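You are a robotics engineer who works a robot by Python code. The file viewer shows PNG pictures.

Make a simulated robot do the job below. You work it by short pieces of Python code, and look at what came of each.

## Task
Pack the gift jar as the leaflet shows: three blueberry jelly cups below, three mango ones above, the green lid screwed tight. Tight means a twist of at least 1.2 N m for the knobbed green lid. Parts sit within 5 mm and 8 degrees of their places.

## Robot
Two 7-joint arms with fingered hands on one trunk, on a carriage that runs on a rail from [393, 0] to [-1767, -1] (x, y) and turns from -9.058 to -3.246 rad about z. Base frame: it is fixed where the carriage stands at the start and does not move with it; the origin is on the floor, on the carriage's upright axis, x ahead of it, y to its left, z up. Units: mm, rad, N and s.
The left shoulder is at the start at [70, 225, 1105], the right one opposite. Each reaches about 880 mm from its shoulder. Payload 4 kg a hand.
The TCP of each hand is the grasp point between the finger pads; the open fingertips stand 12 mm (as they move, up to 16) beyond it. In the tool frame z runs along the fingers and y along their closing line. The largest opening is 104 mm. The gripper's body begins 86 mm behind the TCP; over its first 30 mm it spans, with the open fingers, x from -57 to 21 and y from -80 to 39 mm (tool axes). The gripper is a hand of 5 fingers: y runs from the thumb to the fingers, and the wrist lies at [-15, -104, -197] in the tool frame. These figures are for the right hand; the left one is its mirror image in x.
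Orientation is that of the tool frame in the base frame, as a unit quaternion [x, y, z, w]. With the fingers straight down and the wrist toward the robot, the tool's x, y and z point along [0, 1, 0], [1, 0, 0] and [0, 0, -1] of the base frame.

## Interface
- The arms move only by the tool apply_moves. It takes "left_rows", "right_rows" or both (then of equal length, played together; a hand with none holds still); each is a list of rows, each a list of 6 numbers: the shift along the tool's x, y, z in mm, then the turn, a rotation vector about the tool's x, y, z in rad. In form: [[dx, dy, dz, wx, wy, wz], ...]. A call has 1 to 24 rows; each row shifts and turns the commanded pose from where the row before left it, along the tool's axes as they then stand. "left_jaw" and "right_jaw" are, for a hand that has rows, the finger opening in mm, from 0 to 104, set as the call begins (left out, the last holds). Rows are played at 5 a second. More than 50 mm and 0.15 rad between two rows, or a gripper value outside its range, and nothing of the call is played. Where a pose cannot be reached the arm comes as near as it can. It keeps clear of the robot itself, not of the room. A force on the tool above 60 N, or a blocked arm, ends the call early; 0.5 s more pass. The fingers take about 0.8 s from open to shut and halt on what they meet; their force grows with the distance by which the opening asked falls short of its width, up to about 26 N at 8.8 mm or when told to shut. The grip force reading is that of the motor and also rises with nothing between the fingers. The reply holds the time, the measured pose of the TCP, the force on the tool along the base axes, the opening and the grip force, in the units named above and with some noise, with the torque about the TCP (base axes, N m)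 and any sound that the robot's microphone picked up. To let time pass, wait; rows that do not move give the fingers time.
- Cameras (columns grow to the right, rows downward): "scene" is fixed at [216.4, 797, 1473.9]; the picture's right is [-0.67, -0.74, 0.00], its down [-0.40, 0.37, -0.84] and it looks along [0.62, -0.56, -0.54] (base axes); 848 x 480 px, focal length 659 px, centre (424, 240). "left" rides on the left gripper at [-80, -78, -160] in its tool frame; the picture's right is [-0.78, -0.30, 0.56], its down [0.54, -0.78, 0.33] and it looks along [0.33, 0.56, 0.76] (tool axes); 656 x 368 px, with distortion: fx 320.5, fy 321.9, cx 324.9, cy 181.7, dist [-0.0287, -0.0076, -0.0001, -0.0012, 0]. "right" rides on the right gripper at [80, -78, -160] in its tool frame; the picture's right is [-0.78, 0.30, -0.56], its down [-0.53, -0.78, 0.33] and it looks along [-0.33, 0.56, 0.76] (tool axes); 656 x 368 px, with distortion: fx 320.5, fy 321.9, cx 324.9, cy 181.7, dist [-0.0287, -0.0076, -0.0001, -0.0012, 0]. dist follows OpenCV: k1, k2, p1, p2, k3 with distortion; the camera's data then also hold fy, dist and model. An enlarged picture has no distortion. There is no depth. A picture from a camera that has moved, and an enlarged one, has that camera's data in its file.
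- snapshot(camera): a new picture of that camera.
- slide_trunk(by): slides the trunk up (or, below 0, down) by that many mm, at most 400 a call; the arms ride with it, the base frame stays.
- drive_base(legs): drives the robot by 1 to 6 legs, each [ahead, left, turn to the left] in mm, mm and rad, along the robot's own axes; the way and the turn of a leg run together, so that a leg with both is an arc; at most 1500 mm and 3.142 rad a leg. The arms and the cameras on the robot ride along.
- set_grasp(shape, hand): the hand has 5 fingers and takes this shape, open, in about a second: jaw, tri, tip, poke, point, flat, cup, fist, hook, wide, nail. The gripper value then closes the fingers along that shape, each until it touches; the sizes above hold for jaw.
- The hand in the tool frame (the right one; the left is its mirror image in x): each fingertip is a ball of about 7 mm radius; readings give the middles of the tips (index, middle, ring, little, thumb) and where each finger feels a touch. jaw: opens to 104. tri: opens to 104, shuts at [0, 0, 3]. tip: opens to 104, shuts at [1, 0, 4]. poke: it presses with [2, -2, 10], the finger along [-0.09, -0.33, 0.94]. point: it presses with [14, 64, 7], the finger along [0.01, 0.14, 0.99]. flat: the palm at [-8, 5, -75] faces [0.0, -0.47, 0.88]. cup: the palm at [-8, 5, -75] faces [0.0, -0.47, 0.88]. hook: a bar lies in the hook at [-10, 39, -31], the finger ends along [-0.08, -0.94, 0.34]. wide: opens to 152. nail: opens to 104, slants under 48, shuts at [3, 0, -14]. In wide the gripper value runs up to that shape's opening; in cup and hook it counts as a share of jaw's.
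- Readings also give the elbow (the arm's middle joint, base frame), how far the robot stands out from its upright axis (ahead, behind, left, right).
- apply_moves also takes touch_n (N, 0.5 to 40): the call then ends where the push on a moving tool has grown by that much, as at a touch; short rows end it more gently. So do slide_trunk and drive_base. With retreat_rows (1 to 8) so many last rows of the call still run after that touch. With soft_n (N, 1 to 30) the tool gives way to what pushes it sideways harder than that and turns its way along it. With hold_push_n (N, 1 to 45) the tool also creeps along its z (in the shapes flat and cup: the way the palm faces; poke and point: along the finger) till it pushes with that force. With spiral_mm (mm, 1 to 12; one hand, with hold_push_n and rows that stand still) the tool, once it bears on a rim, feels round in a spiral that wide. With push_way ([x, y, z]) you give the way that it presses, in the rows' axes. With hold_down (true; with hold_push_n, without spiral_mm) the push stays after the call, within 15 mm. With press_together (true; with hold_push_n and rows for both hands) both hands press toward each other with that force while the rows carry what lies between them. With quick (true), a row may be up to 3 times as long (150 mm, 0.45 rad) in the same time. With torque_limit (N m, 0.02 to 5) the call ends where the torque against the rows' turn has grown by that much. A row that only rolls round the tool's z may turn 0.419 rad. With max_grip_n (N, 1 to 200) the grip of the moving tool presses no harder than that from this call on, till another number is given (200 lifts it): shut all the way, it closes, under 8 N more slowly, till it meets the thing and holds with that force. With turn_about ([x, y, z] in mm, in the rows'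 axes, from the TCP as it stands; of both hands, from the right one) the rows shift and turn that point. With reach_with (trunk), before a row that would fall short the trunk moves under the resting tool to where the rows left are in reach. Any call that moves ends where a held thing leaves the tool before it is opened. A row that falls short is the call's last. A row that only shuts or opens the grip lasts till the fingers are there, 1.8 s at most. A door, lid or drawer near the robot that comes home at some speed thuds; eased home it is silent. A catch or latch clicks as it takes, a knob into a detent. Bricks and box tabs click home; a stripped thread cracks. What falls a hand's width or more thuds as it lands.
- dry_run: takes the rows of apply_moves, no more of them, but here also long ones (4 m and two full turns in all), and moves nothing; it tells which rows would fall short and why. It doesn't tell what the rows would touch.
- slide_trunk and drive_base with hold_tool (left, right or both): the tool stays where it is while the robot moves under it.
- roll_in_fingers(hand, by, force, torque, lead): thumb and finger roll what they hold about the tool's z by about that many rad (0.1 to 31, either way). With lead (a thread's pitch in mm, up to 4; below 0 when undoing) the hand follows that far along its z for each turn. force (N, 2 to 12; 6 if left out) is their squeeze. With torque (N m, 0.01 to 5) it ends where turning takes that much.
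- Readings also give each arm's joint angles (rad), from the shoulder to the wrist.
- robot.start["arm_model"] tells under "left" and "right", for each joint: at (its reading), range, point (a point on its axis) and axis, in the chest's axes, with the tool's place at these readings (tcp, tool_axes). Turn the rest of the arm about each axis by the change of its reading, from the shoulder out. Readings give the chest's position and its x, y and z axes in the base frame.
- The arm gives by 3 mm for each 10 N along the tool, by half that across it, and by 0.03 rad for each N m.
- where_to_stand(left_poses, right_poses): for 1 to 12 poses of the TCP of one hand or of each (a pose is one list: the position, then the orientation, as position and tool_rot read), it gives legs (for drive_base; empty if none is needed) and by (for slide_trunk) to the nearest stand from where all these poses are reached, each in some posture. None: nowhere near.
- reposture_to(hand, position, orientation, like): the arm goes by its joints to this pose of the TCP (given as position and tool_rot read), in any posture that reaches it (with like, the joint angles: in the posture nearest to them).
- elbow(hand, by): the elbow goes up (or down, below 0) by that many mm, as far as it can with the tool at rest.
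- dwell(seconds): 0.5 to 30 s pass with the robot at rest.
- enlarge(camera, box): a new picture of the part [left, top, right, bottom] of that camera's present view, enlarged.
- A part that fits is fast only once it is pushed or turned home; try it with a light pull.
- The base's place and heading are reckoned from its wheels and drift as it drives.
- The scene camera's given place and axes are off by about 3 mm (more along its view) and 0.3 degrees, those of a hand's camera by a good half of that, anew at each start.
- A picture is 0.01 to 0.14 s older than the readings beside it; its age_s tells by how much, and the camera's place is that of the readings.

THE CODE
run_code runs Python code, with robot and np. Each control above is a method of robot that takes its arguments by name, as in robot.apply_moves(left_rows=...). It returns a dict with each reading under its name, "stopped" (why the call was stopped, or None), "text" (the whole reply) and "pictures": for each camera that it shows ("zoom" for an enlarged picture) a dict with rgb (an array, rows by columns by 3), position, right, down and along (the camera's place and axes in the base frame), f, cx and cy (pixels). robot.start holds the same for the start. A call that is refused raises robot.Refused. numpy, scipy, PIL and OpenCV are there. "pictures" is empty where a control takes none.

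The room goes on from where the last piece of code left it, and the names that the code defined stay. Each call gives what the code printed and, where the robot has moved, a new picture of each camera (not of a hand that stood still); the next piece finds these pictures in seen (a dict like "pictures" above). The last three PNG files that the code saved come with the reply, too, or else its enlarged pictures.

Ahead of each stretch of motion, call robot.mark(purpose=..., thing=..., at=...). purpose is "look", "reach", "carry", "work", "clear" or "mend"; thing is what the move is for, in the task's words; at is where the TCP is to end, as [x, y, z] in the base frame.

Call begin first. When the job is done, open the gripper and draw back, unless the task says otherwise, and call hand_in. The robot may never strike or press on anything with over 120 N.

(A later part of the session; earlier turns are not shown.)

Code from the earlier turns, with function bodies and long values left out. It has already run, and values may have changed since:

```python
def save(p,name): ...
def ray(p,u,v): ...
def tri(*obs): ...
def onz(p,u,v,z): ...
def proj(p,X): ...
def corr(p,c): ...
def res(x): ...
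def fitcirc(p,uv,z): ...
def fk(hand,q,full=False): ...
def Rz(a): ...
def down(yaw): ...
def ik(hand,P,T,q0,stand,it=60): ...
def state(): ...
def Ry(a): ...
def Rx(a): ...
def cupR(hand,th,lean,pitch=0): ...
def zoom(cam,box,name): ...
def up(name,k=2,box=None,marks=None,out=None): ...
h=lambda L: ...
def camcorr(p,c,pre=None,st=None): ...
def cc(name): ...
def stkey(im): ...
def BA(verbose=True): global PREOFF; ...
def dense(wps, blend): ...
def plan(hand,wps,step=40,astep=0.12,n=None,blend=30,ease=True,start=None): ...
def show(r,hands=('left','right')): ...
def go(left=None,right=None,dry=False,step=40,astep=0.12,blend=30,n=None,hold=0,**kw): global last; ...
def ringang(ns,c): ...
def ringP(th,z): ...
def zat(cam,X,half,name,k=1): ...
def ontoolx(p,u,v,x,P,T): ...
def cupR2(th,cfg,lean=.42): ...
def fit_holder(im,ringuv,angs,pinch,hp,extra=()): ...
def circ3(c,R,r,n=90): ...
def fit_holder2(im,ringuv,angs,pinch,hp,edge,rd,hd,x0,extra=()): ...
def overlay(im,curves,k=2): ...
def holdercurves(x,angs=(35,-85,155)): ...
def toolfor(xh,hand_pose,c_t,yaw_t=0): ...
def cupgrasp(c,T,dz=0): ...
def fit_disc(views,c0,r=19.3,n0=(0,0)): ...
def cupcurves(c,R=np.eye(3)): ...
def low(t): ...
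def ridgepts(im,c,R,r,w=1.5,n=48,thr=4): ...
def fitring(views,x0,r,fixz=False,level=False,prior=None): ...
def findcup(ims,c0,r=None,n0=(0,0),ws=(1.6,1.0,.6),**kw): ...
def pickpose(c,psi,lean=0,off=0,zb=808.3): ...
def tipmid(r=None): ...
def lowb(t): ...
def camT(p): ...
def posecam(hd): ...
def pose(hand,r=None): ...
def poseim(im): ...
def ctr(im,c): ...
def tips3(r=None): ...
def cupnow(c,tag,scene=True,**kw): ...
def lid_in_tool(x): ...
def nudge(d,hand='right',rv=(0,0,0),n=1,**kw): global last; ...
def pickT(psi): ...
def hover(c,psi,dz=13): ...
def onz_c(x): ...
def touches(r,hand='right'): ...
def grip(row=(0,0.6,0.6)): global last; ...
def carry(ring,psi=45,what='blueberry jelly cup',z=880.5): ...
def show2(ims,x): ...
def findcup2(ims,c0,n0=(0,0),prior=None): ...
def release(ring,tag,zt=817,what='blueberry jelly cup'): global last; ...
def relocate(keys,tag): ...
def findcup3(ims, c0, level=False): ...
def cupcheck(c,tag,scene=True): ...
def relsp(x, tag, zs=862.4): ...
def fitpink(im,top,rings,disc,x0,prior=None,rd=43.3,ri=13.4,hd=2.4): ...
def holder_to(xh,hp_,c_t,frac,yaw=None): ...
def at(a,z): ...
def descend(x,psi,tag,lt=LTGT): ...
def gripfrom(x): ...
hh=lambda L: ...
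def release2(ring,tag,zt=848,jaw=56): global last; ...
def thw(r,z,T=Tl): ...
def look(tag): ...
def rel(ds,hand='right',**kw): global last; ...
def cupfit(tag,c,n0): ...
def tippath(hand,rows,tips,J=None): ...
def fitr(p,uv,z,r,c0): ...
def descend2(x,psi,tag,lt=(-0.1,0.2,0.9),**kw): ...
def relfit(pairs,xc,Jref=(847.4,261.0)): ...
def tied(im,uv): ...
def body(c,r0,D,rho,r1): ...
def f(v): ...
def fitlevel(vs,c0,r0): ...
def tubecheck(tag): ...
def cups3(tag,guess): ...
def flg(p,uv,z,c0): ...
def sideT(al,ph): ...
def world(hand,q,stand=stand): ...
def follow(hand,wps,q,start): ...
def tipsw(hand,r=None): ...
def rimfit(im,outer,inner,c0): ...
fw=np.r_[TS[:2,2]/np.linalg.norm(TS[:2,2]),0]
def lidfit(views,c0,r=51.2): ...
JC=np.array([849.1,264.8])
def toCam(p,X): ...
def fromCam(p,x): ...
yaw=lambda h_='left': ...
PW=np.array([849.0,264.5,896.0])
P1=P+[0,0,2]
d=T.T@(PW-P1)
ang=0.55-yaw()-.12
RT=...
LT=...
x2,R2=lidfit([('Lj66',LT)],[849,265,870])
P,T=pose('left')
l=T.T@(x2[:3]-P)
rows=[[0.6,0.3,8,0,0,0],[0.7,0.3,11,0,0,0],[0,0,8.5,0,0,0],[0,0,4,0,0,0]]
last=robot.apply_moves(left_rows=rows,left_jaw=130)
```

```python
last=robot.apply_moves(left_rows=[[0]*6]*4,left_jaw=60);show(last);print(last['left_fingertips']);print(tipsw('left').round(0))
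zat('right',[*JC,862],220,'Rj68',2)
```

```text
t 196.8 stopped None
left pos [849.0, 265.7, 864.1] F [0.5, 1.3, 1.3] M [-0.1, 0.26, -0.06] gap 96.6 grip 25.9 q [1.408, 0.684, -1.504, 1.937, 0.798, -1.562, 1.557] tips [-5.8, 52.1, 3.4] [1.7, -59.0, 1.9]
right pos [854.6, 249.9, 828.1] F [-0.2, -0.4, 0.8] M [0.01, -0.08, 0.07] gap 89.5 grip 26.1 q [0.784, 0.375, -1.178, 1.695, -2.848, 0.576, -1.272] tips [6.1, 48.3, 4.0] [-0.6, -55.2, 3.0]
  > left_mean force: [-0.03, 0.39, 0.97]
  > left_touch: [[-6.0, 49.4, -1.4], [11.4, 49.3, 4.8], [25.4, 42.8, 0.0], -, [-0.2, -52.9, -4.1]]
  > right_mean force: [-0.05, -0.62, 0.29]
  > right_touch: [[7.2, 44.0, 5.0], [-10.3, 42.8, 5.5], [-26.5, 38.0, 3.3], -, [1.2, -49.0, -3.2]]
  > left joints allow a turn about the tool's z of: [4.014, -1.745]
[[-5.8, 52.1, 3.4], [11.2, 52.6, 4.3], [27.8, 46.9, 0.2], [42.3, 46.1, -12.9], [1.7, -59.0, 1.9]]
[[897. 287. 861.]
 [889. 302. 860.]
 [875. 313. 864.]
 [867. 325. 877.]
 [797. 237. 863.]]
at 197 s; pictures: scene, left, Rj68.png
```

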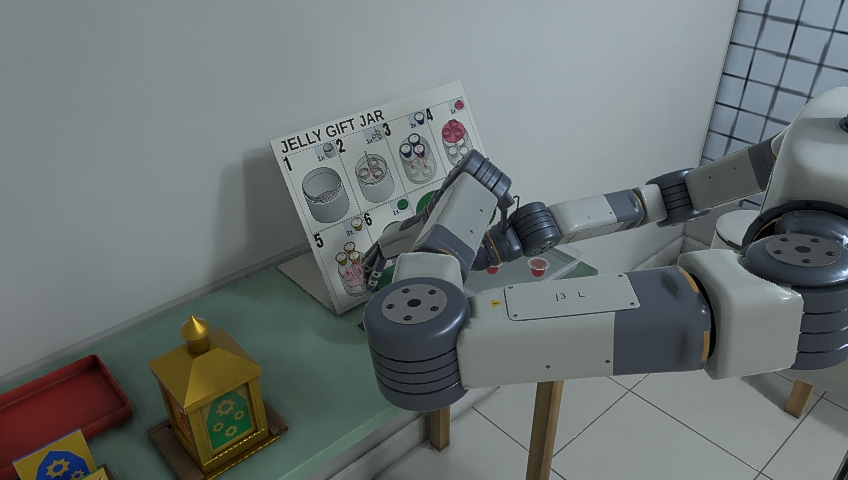

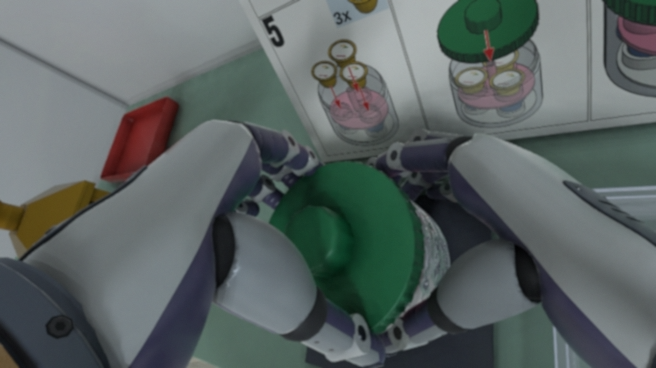

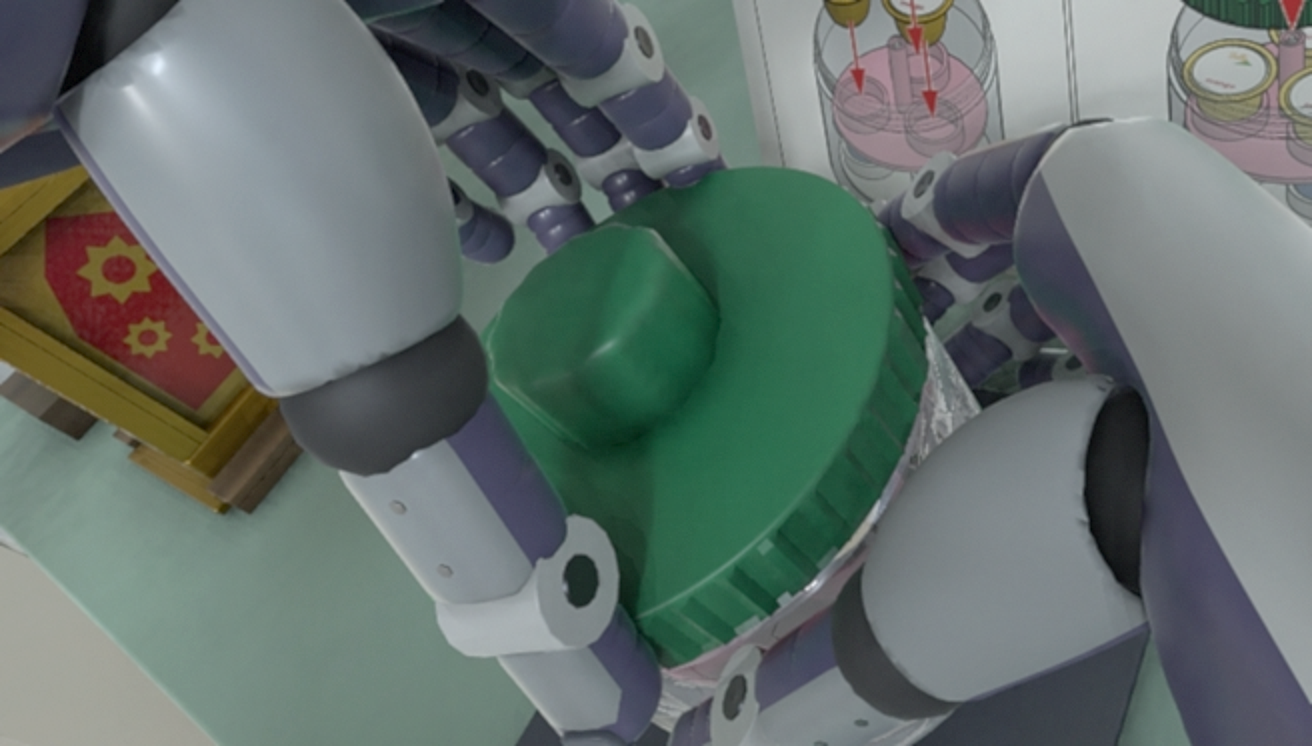

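```python
robot.mark(purpose='work',thing='green lid',at=[849,265,863])
y0=yaw()
last=robot.apply_moves(left_rows=[[0,0,0,0,0,w] for w in [.05,.05,.04]+[.025]*18],hold_push_n=6,torque_limit=1.5,turn_about=[1.5,-2.7,0]);show(last);print('turned',y0-yaw());print(last['left_fingertips'],last['right_fingertips'])
zat('right',[*JC,862],220,'Rj69',2)
```

```text
t 203.2 stopped None
left pos [852.1, 269.6, 863.0] F [3.5, 13.5, 6.9] M [0.04, 0.29, 1.09] gap 96.2 grip 25.9 q [1.4, 0.833, -1.494, 1.941, 0.92, -1.166, 0.981] tips [-3.8, 53.4, 3.4] [1.7, -59.0, 1.9]
right pos [857.2, 242.8, 826.1] F [-1.3, -16.6, 1.1] M [0.05, -0.18, -0.71] gap 83.3 grip 26.3 q [0.763, 0.38, -1.155, 1.712, -2.885, 0.604, -1.255] tips [5.7, 43.7, 4.3] [-1.8, -50.9, 4.3]
  > left_touch: [[-5.3, 49.4, -1.0], [13.0, 48.2, 5.2], [25.5, 40.8, -1.1], -, [0.6, -52.4, -4.8]]
  > right_touch: [[6.7, 41.2, 6.0], [-9.8, 36.5, 5.9], -, -, [-1.4, -46.8, 4.9]]
  > left joints allow a turn about the tool's z of: [3.491, -2.269]
turned 0.5404563516848379
[[-3.8, 53.4, 3.4], [11.5, 51.6, 4.2], [28.7, 44.7, 0.1], [43.1, 44.9, -12.9], [1.7, -59.0, 1.9]] [[5.7, 43.7, 4.3], [-10.6, 41.0, 3.7], [-27.1, 36.5, 0.4], [-41.7, 42.0, -12.8], [-1.8, -50.9, 4.3]]
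at 203 s; pictures: scene, right, left, Rj69.png
```

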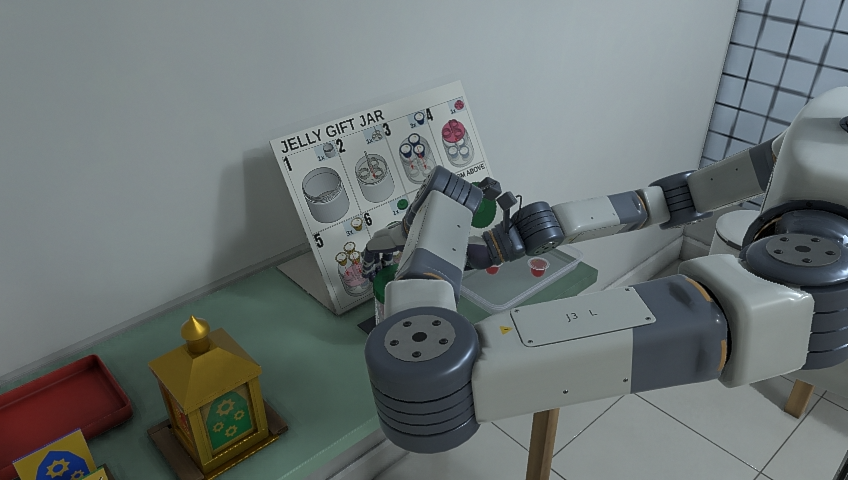

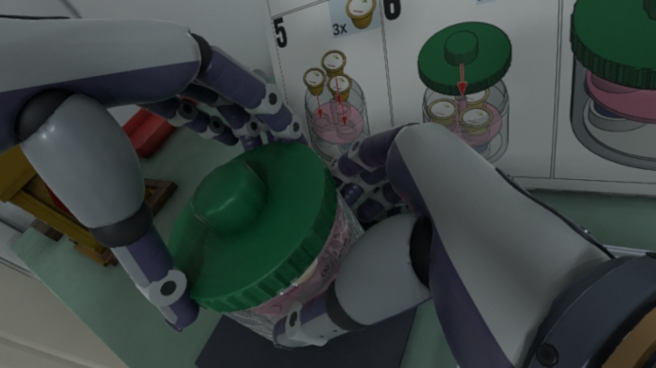

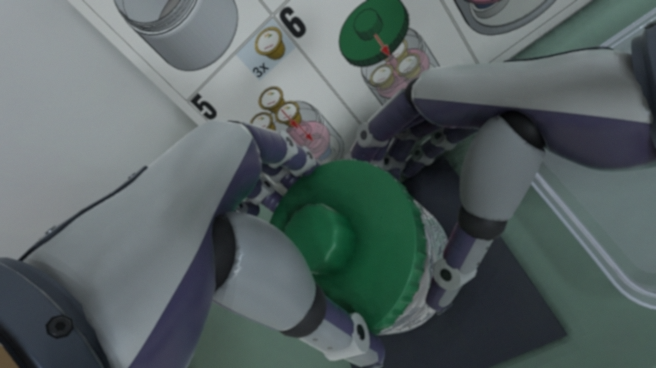

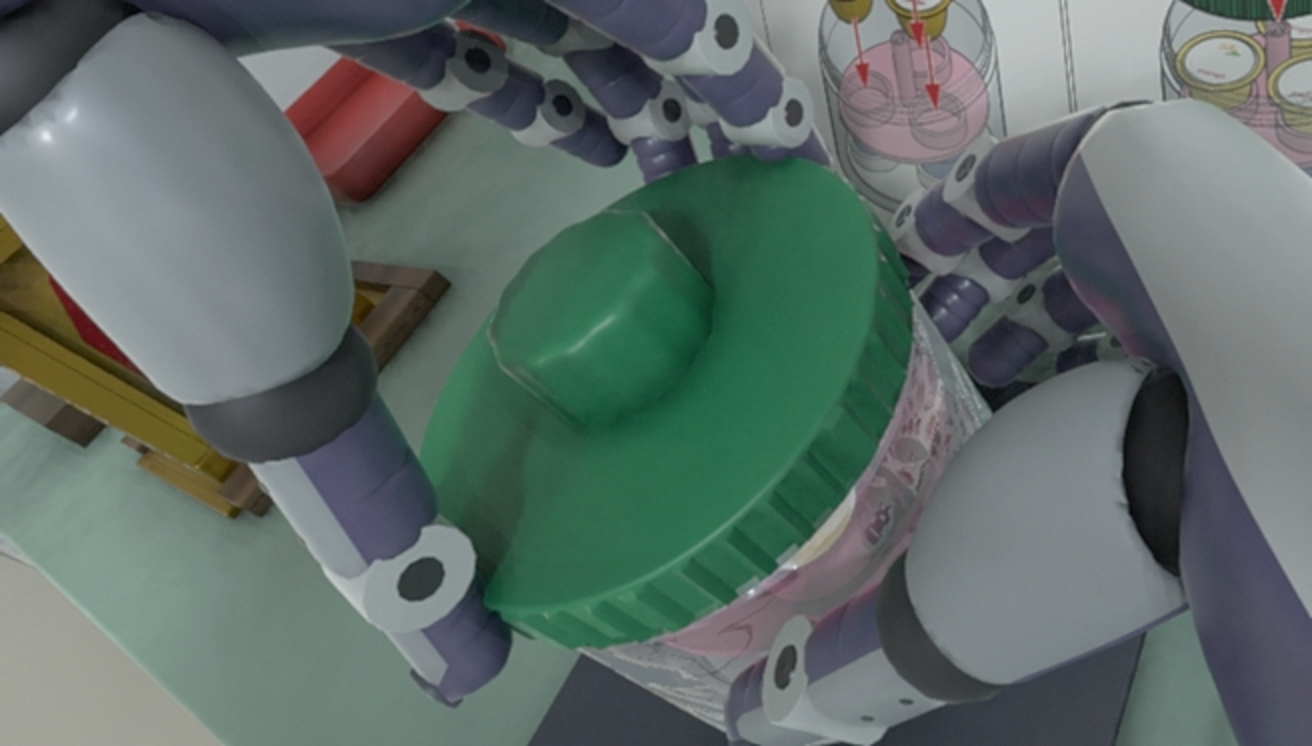

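```python
P,T=pose('right');thn=P+T@np.array([2,-30,-62.])
zat('left',thn,130,'Lt70',2);zat('right',thn,130,'Rt70',2)
RT=hh([(650,182),(720,160),(790,157),(845,183),(875,240),(868,320),(830,410),(770,490),(690,555),(600,597),(520,610),(421,460),(440,390),(480,325)])
x1,R1=lidfit([('Rj69',RT)],[850,268,868]);print(P,pose('left')[0]);d=x1[:3]-P;print('delta',d@fw,'side',d@T[:,1])
```

```text
lid [849.4 269.4 868.3] [ 1.  -0.8] 0.41
[857.9641 242.4642 827.0193] [849.8573 269.8812 864.0125]
delta 28.06976564156524 side -4.254288056559084
at 203 s; pictures: Lt70.png, Rt70.png
```

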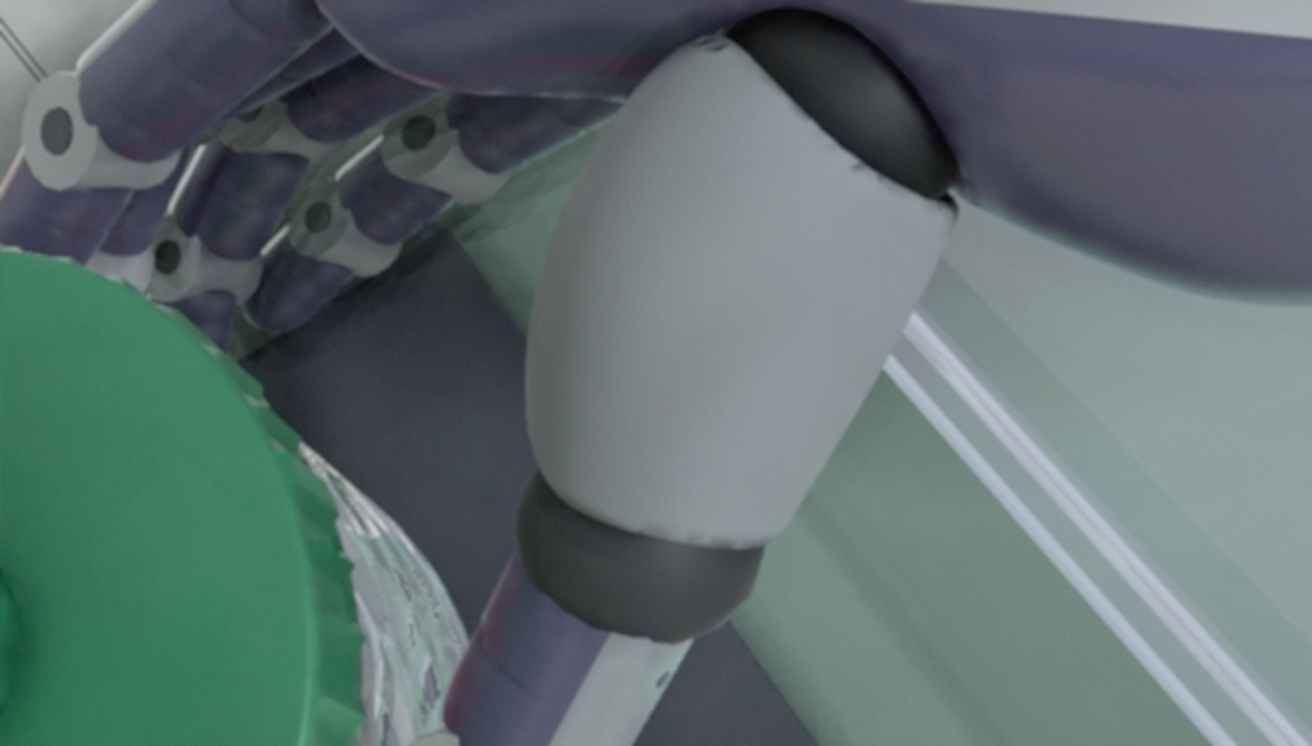

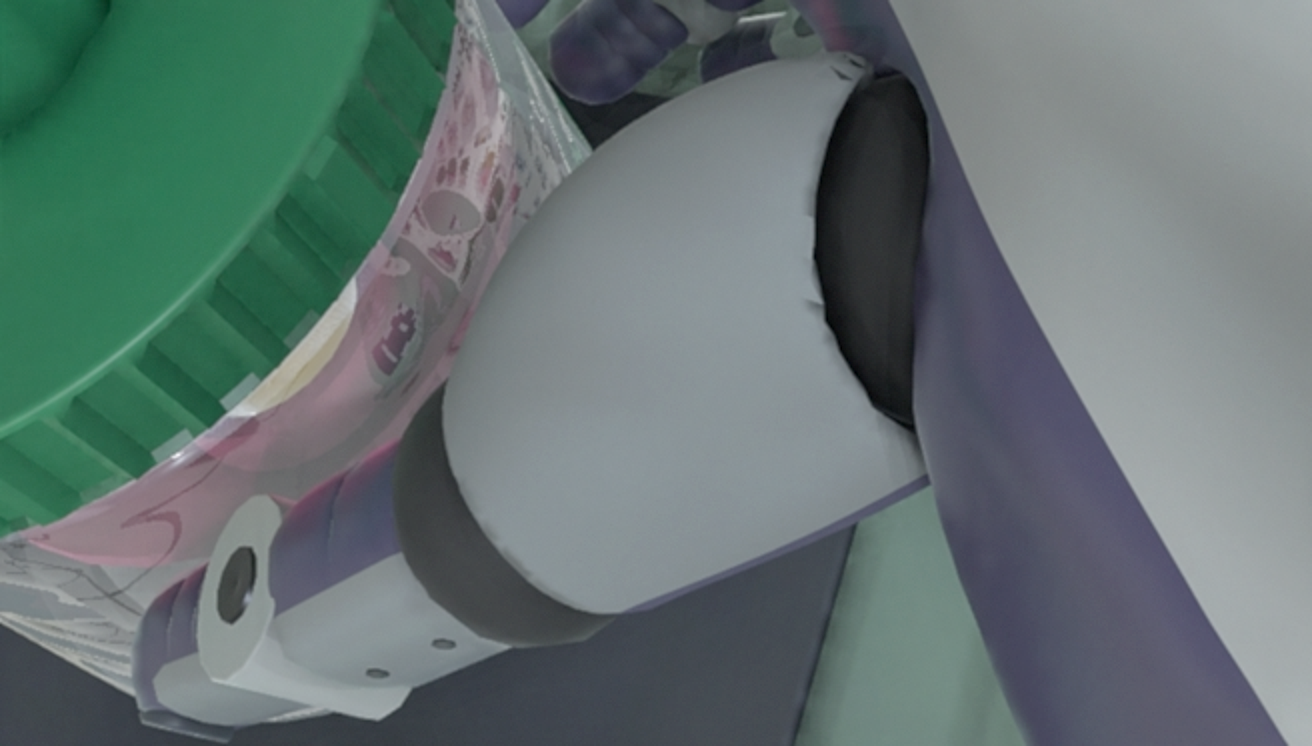

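```python
pl,pr=cc('Lt70'),cc('Rt70');P,T=pose('right');J=x1[:3]
for nm,a,b,rp in (('mcp',(640,528),(527,515),124),('thenar lo',(690,400),(620,400),165),('thenar',(730,300),(690,335),185),('cmc',(825,135),(915,250),125)):
    X,e=tri((pl,a[0]/2,a[1]/2),(pr,b[0]/2,b[1]/2));r=rp/2*np.linalg.norm(X-pl['position'])/pl['f']
    print(nm,X,e,'tool',(T.T@(X-P)).round(1),'r',r.round(1),'gap to lid at delta 28,6,0:',[round(np.linalg.norm((X+fw*(28-dl)-J)[:2])-r-53,1) for dl in (28,6,0)])
for z in (860,870,880):
    X=np.array([onz(pl,u/2,v/2,z) for u,v in ((330,30),(420,85),(520,97),(620,98))]);print(z,'palm edge gap at delta 0',(np.linalg.norm((X+fw*28-J)[:,:2],axis=1)-53).round(0))
```

```text
mcp [822.9 193.1 851.3] [0.2, 0.2] tool [  1.5 -41.4 -50.4] r 14.1 gap to lid at delta 28,6,0: [np.float64(13.7), np.float64(-4.5), np.float64(-9.0)]
thenar lo [829.1 182.7 863. ] [1.1, 1.1] tool [  6.7 -36.6 -65.7] r 17.9 gap to lid at delta 28,6,0: [np.float64(18.2), np.float64(-1.4), np.float64(-6.4)]
thenar [832.4 175.3 871.2] [1.0, 1.0] tool [ 10.3 -34.2 -76.4] r 19.3 gap to lid at delta 28,6,0: [np.float64(23.3), np.float64(3.2), np.float64(-2.2)]
cmc [840.5 160.8 874. ] [1.3, 1.3] tool [  5.6 -28.2 -91.4] r 13.3 gap to lid at delta 28,6,0: [np.float64(42.7), np.float64(21.7), np.float64(16.0)]
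860 palm edge gap at delta 0 [11.  8. 13. 19.]
870 palm edge gap at delta 0 [ 7.  6. 11. 18.]
880 palm edge gap at delta 0 [ 3.  4. 10. 16.]
at 203 s; pictures: none, as the robot has not moved
```

```python
def rowsabout(ws,c,dz=None):
    out=[]
    for k,w in enumerate(ws):
        t=np.r_[c,0]-Rz(w)@np.r_[c,0];out.append([float(t[0]),float(t[1]),float(dz[k]) if dz else 0.,0,0,float(w)])
    return out
Lr=rowsabout([0,0,-.1,-.17,-.17,-.11],[1.5,-2.7],[0,-1.5,0,0,0,0])
P,T=pose('right');f_=(T.T@(fw*1.5)).tolist()
Rr=[[0]*6]*3+[[*f_,0,0,0]]*3
robot.mark(purpose='mend',thing='gift jar',at=[854,254.5,827])
last=robot.apply_moves(left_rows=Lr,right_rows=Rr,right_jaw=126);show(last);print(pose('left')[0],yaw(),pose('right')[0])
zat('right',[*JC,862],220,'Rj71',2)
```

```text
t 205.9 stopped None
left pos [848.8, 265.5, 863.7] F [-0.8, 0.4, 1.3] M [-0.06, 0.16, -0.06] gap 96.1 grip 26.1 q [1.382, 0.698, -1.477, 1.943, 0.785, -1.539, 1.508] tips [-6.5, 51.9, 3.3] [-0.8, -60.0, 1.8]
right pos [852.4, 255.8, 825.8] F [0.6, 0.3, 0.2] M [0.02, 0.0, 0.0] gap 127.4 grip 0.1 q [0.782, 0.358, -1.178, 1.682, -2.857, 0.579, -1.271] tips [6.1, 69.3, -4.6] [0.8, -71.1, -4.7]
  > left_touch: [[-5.8, 47.9, 0.0], [10.5, 45.8, 4.5], [24.7, 40.1, -1.3], -, [-1.5, -54.1, -3.7]]
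  > left joints allow a turn about the tool's z of: [4.014, -1.745]
  > right joints allow a turn about the tool's z of: [4.538, -2.618]
[849.1021 265.5521 864.1925] 0.49386799456564623 [853.6922 254.359  826.4274]
at 206 s; pictures: scene, right, left, Rj71.png
```

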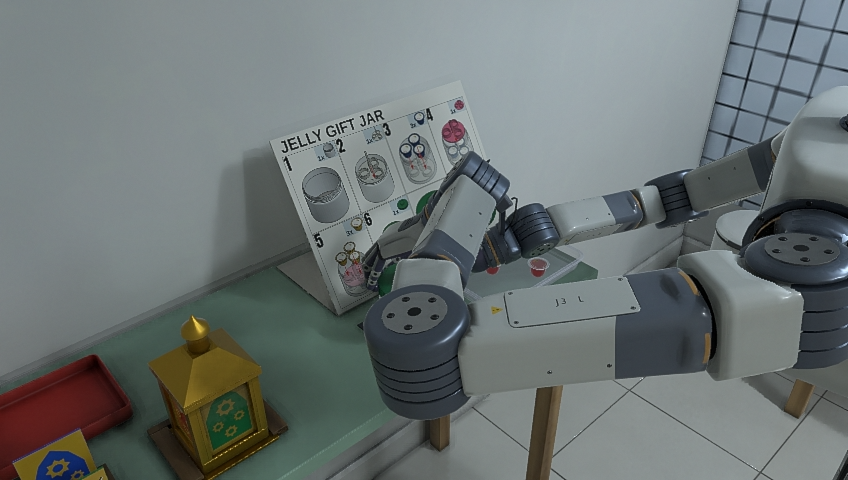

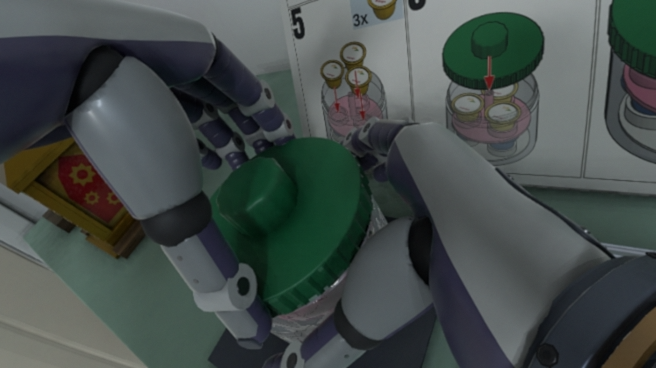

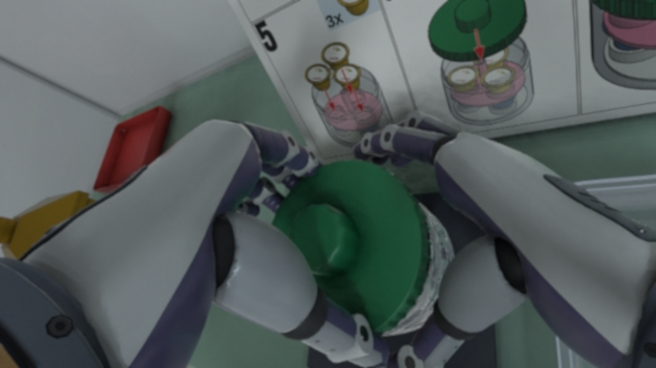

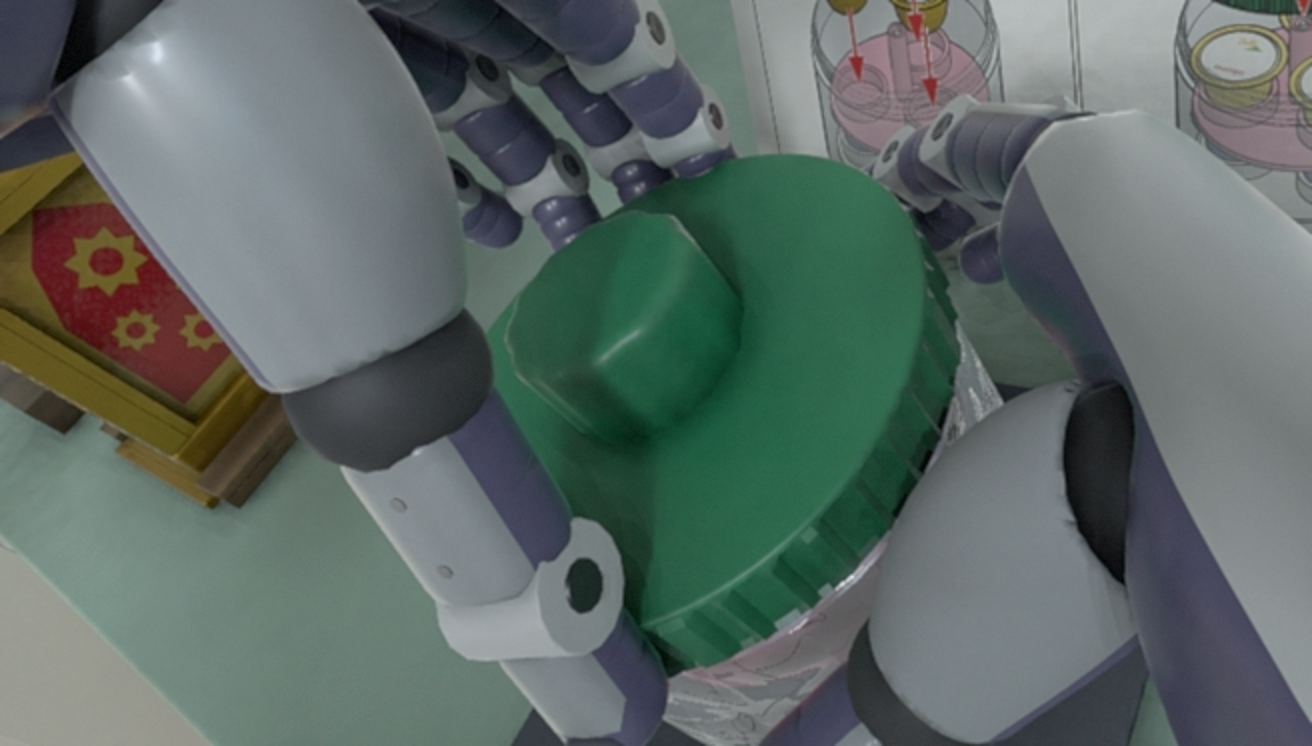

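```python
last=robot.apply_moves(right_rows=[[0]*6]*4,right_jaw=60);show(last);print(last['right_fingertips']);print(last.get('left_mean force'),last.get('right_mean force'))
P,T=pose('right');zat('left',P+T@np.array([2,-40,-45.]),110,'Lt72',2);zat('right',P+T@np.array([2,-40,-45.]),120,'Rt72',2)
```

```text
t 207.8 stopped None
left pos [849.0, 265.5, 863.8] F [1.1, 0.8, 2.8] M [-0.11, 0.15, 0.01] gap 96.9 grip 25.7 q [1.382, 0.696, -1.478, 1.943, 0.782, -1.543, 1.511] tips [-6.5, 51.9, 3.3] [0.6, -60.6, 1.4]
right pos [850.9, 254.9, 826.4] F [-1.4, -2.4, -0.3] M [-0.07, 0.0, 0.09] gap 89.5 grip 25.7 q [0.784, 0.361, -1.18, 1.686, -2.852, 0.579, -1.272] tips [5.4, 49.9, 4.7] [-0.1, -56.6, 1.5]
  > left_mean force: [0.56, 0.27, 2.49]
  > left_touch: [[-6.5, 48.1, -0.6], [10.5, 47.0, 4.0], [25.6, 40.1, -1.2], -, [0.1, -53.5, -4.1]]
  > right_mean force: [-1.12, -1.04, 0.24]
  > right_touch: [[5.9, 46.5, 2.6], [-11.3, 46.2, 4.1], [-27.2, 43.3, 2.4], -, [-0.2, -51.0, -0.5]]
  > right joints allow a turn about the tool's z of: [4.538, -2.618]
[[5.4, 49.9, 4.7], [-10.7, 51.2, 4.6], [-27.6, 46.8, 0.1], [-42.0, 46.3, -14.4], [-0.1, -56.6, 1.5]]
[0.56, 0.27, 2.49] [-1.12, -1.04, 0.24]
at 208 s; pictures: scene, right, Lt72.png, Rt72.png
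```

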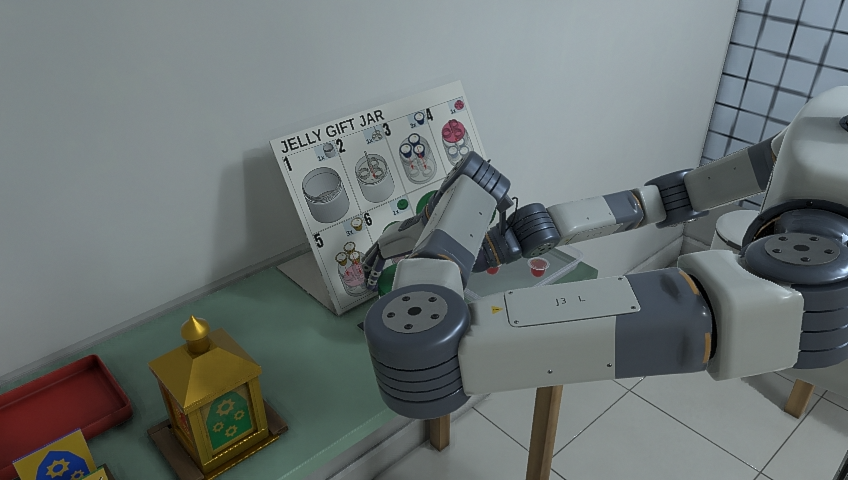

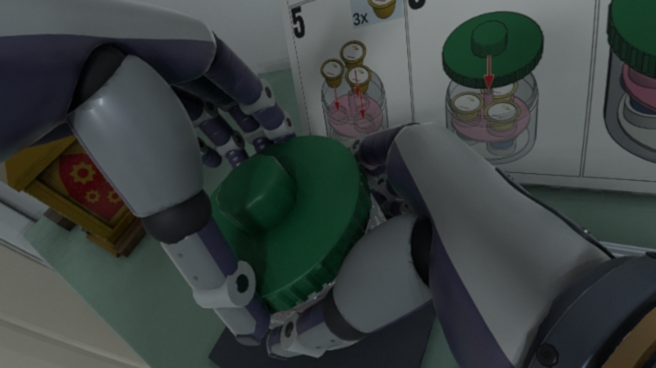

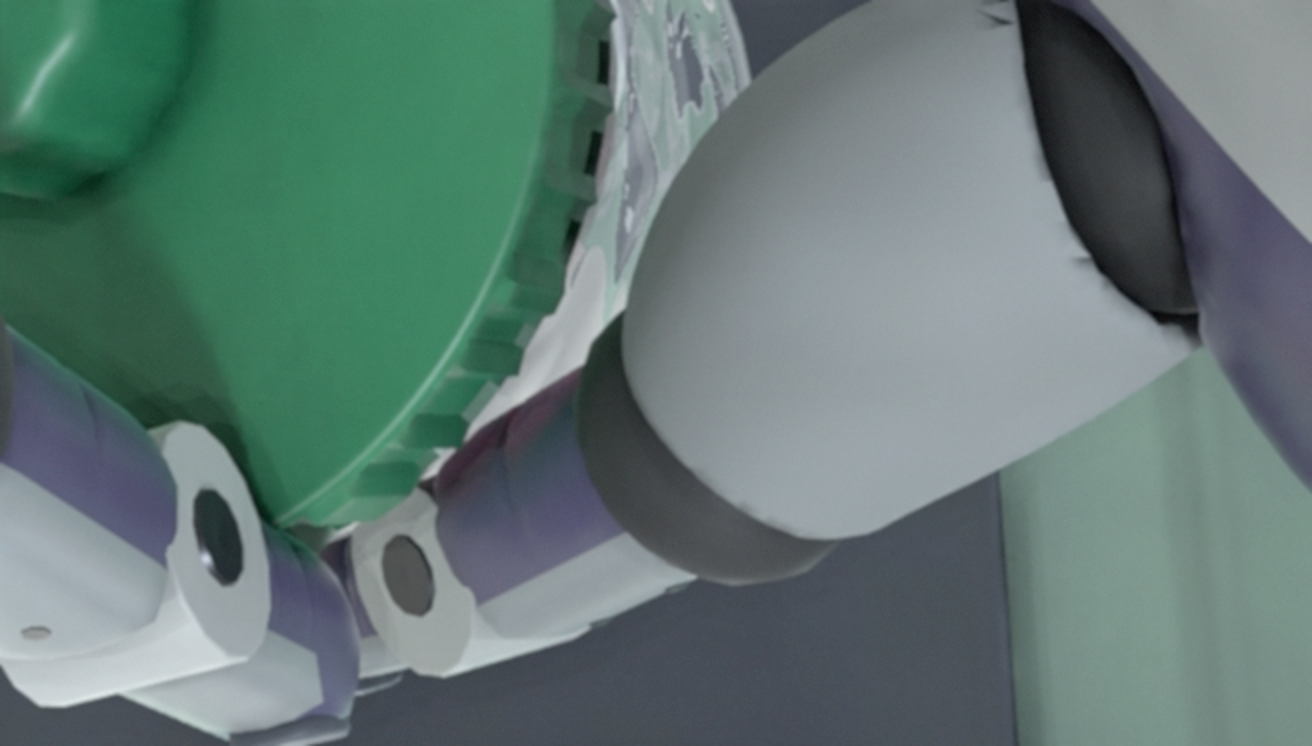

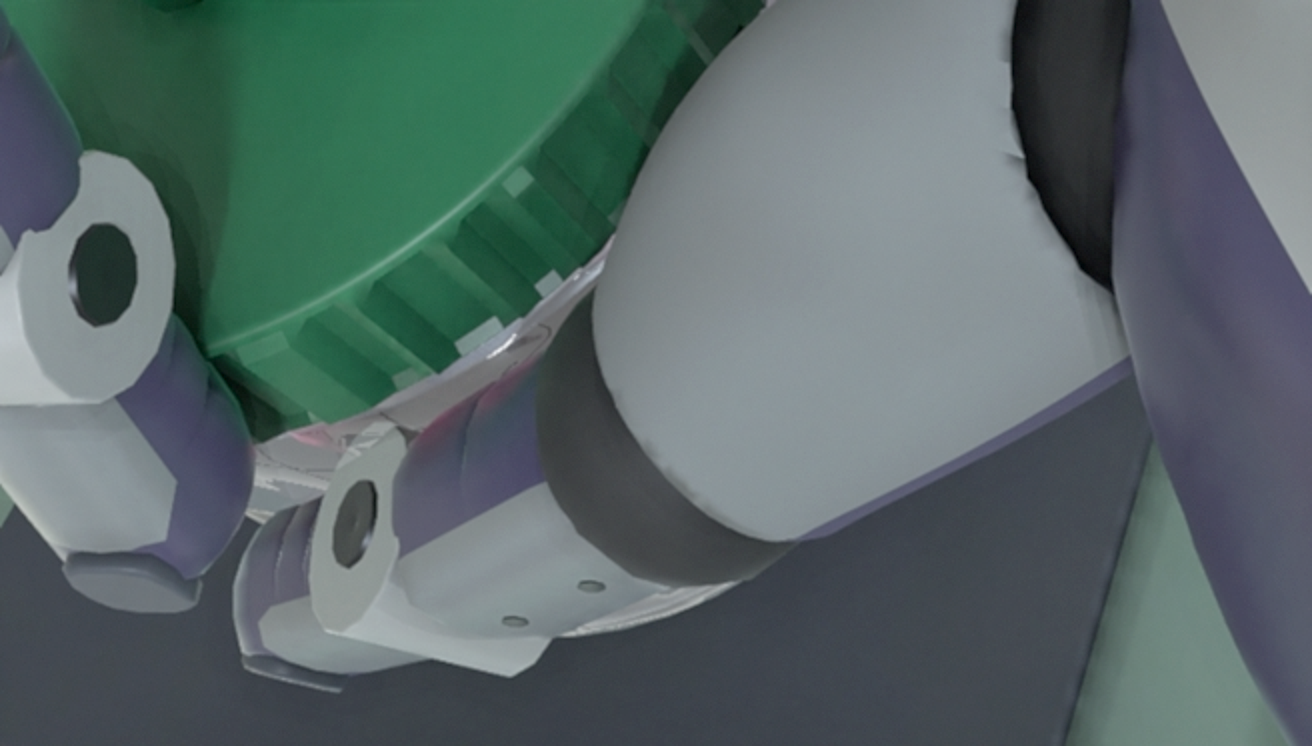

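```python
robot.mark(purpose='work',thing='green lid',at=[849,265,863])
y0=yaw()
last=robot.apply_moves(left_rows=[[0]*6]*3+[[0,0,0,0,0,w] for w in [.05]*11],hold_push_n=24,torque_limit=1.5,turn_about=[1.0,-3.5,0]);show(last);print('turned',y0-yaw());print(last['left_fingertips'],last['right_fingertips']);print(last['text'])
zat('right',[*JC,862],220,'Rj73',2)
```

```text
t 212.8 stopped stopped in row 14 (left hand): the torque grew by the amount asked; the commanded pose is now the measured one
left pos [852.7, 267.7, 862.3] F [-0.8, 1.4, 5.5] M [-0.07, 0.27, 0.57] gap 96.3 grip 25.8 q [1.372, 0.812, -1.464, 1.937, 0.885, -1.218, 1.054] tips [-1.9, 55.0, 2.1] [-18.5, -56.8, 1.9]
right pos [856.4, 249.5, 827.0] F [-0.8, -1.6, -0.3] M [-0.04, 0.07, -0.56] gap 88.1 grip 26.3 q [0.716, 0.339, -1.101, 1.707, -2.901, 0.648, -1.29] tips [4.9, 49.9, 3.6] [-2.0, -55.3, 2.9]
  > left_touch: [[-1.4, 51.0, -1.6], [12.7, 46.0, 3.6], [24.2, 40.1, -0.9], -, [-14.9, -50.5, -5.2]]
  > right_touch: [[6.1, 46.6, 4.3], [-10.0, 45.1, 3.5], [-26.0, 42.8, 2.7], -, [-2.1, -49.8, 3.0]]
  > left joints allow a turn about the tool's z of: [3.491, -2.269]
  > stopped in row 14 (left hand): the torque grew by the amount asked; the commanded pose is now the measured one
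turned 0.4309887519712913
[[-1.9, 55.0, 2.1], [13.7, 50.9, 4.2], [27.7, 43.6, -0.3], [43.1, 44.9, -12.9], [-18.5, -56.8, 1.9]] [[4.9, 49.9, 3.6], [-11.0, 50.6, 3.7], [-26.8, 45.5, -0.3], [-42.0, 46.3, -14.4], [-2.0, -55.3, 2.9]]
time_s: 212.8
left_position: [852.7, 267.7, 862.3]
left_tool_rot: [0.685, 0.728, -0.003, 0.005]
left_contact_force: [-0.8, 1.4, 5.5]
left_moment: [-0.07, 0.27, 0.57]
left_finger_gap: 96.3
left_gripper_force: 25.8
left_shape: wide
left_fingertips: [[-1.9, 55.0, 2.1], [13.7, 50.9, 4.2], [27.7, 43.6, -0.3], [43.1, 44.9, -12.9], [-18.5, -56.8, 1.9]]
left_touch: [[-1.4, 51.0, -1.6], [12.7, 46.0, 3.6], [24.2, 40.1, -0.9], -, [-14.9, -50.5, -5.2]]
left_joint angles: [1.372, 0.812, -1.464, 1.937, 0.885, -1.218, 1.054]
left_elbow: [530.0, 513.7, 1056.9]
right_position: [856.4, 249.5, 827.0]
right_tool_rot: [0.57, 0.638, 0.344, -0.387]
right_contact_force: [-0.8, -1.6, -0.3]
right_moment: [-0.04, 0.07, -0.56]
right_finger_gap: 88.1
right_gripper_force: 26.3
right_shape: wide
right_fingertips: [[4.9, 49.9, 3.6], [-11.0, 50.6, 3.7], [-26.8, 45.5, -0.3], [-42.0, 46.3, -14.4], [-2.0, -55.3, 2.9]]
right_touch: [[6.1, 46.6, 4.3], [-10.0, 45.1, 3.5], [-26.0, 42.8, 2.7], -, [-2.1, -49.8, 3.0]]
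right_joint angles: [0.716, 0.339, -1.101, 1.707, -2.901, 0.648, -1.29]
right_elbow: [684.1, -248.0, 863.0]
left joints allow a turn about the tool's z of: [3.491, -2.269]
trunk travel left (down, up): [-600.0, 340.0]
robot x, y, heading: [326.1, 1.1, 0.225]
stands out: [648.0, 2284.0, 637.0, 393.0]
chest position: [326.8, -0.7, 1104.5]
chest axes: [[0.975, 0.2224, 0.0008], [-0.2224, 0.975, 0.0003], [-0.0007, -0.0004, 1.0]]
stopped in row 14 (left hand): the torque grew by the amount asked; the commanded pose is now the measured one
at 213 s; pictures: scene, right, left, Rj73.png
```

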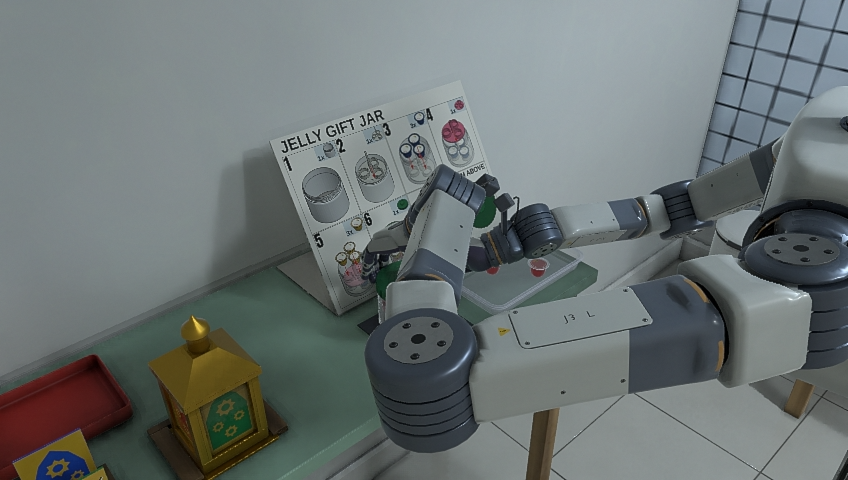

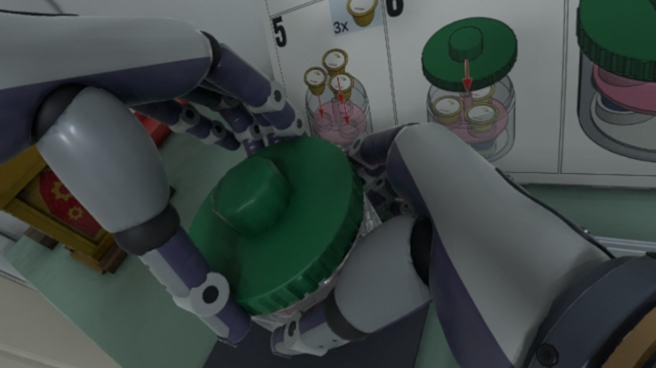

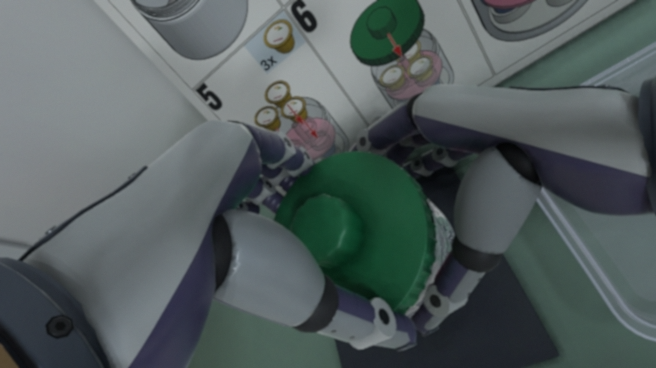

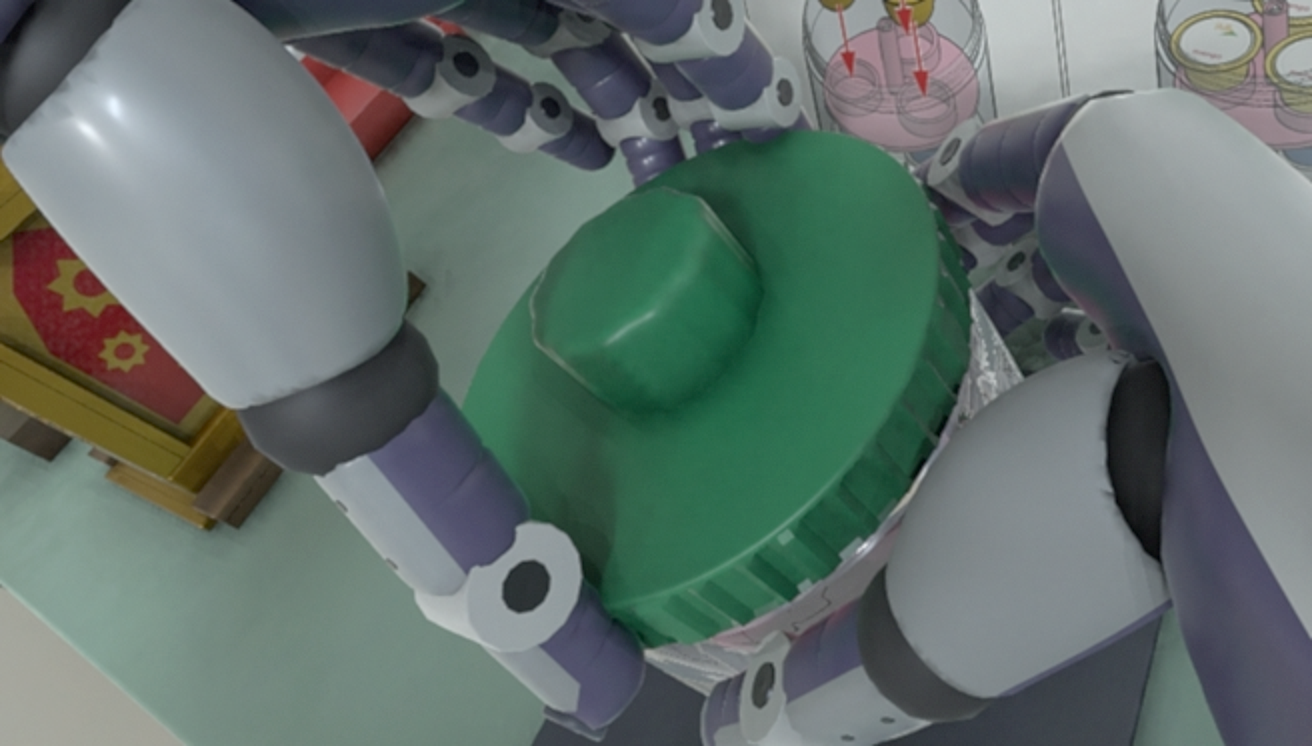

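```python
robot.mark(purpose='clear',thing='green lid',at=[850,270,925])
last=robot.apply_moves(left_rows=[[0]*6,[0,0,-3,0,0,0],[0,0,-22,0,0,0],[0,0,-32,0,0,0]],left_jaw=132);show(last)
P,T=pose('right');PLf,TLf=pose('left')
WLf=[(np.array([825,330,945.]),down(-0.15)),(np.array([790,385,950.]),down(-0.6))]
WRf=[(P+[-1,-40,34],T),(np.array([846,135,915.]),T)]
n=7;A={'left_rows':plan('left',WLf,n=n+1,blend=20),'right_rows':[[0]*6]+plan('right',WRf,n=n,blend=15)}
print(robot.dry_run(**A)['text'])
zat('right',[*JC,850],200,'Rj74',2)
```

```text
t 215.6 stopped None
left pos [851.4, 269.1, 917.4] F [0.5, 0.3, 0.6] M [-0.03, 0.02, 0.03] gap 131.7 grip 0.0 q [1.454, 0.82, -1.398, 1.958, 0.995, -1.297, 0.993] tips [-5.6, 72.8, -6.2] [-0.2, -73.0, -6.7]
right pos [857.7, 248.7, 824.5] F [0.5, 0.0, 3.2] M [-0.01, 0.01, -0.03] gap 88.5 grip 26.4 q [0.7, 0.332, -1.073, 1.7, -2.861, 0.637, -1.356] tips [6.5, 49.7, 4.3] [-0.9, -55.5, 2.9]
  > right_touch: [[6.6, 45.7, 4.5], [-9.7, 45.0, 4.5], [-26.5, 41.3, 2.8], -, [0.8, -50.2, 3.7]]
  > left joints allow a turn about the tool's z of: [3.491, -2.269]
every row is in reach
left fingertips at the last pose, as now bent (base frame): [[848.0, 339.0, 954.0], [858.0, 353.0, 953.0], [868.0, 366.0, 957.0], [873.0, 382.0, 976.0], [732.0, 427.0, 955.0]]
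right fingertips at the last pose, as now bent (base frame): [[895.0, 149.0, 918.0], [896.0, 141.0, 904.0], [892.0, 129.0, 891.0], [896.0, 110.0, 884.0], [791.0, 131.0, 912.0]]
at 216 s; pictures: scene, left, Rj74.png
```

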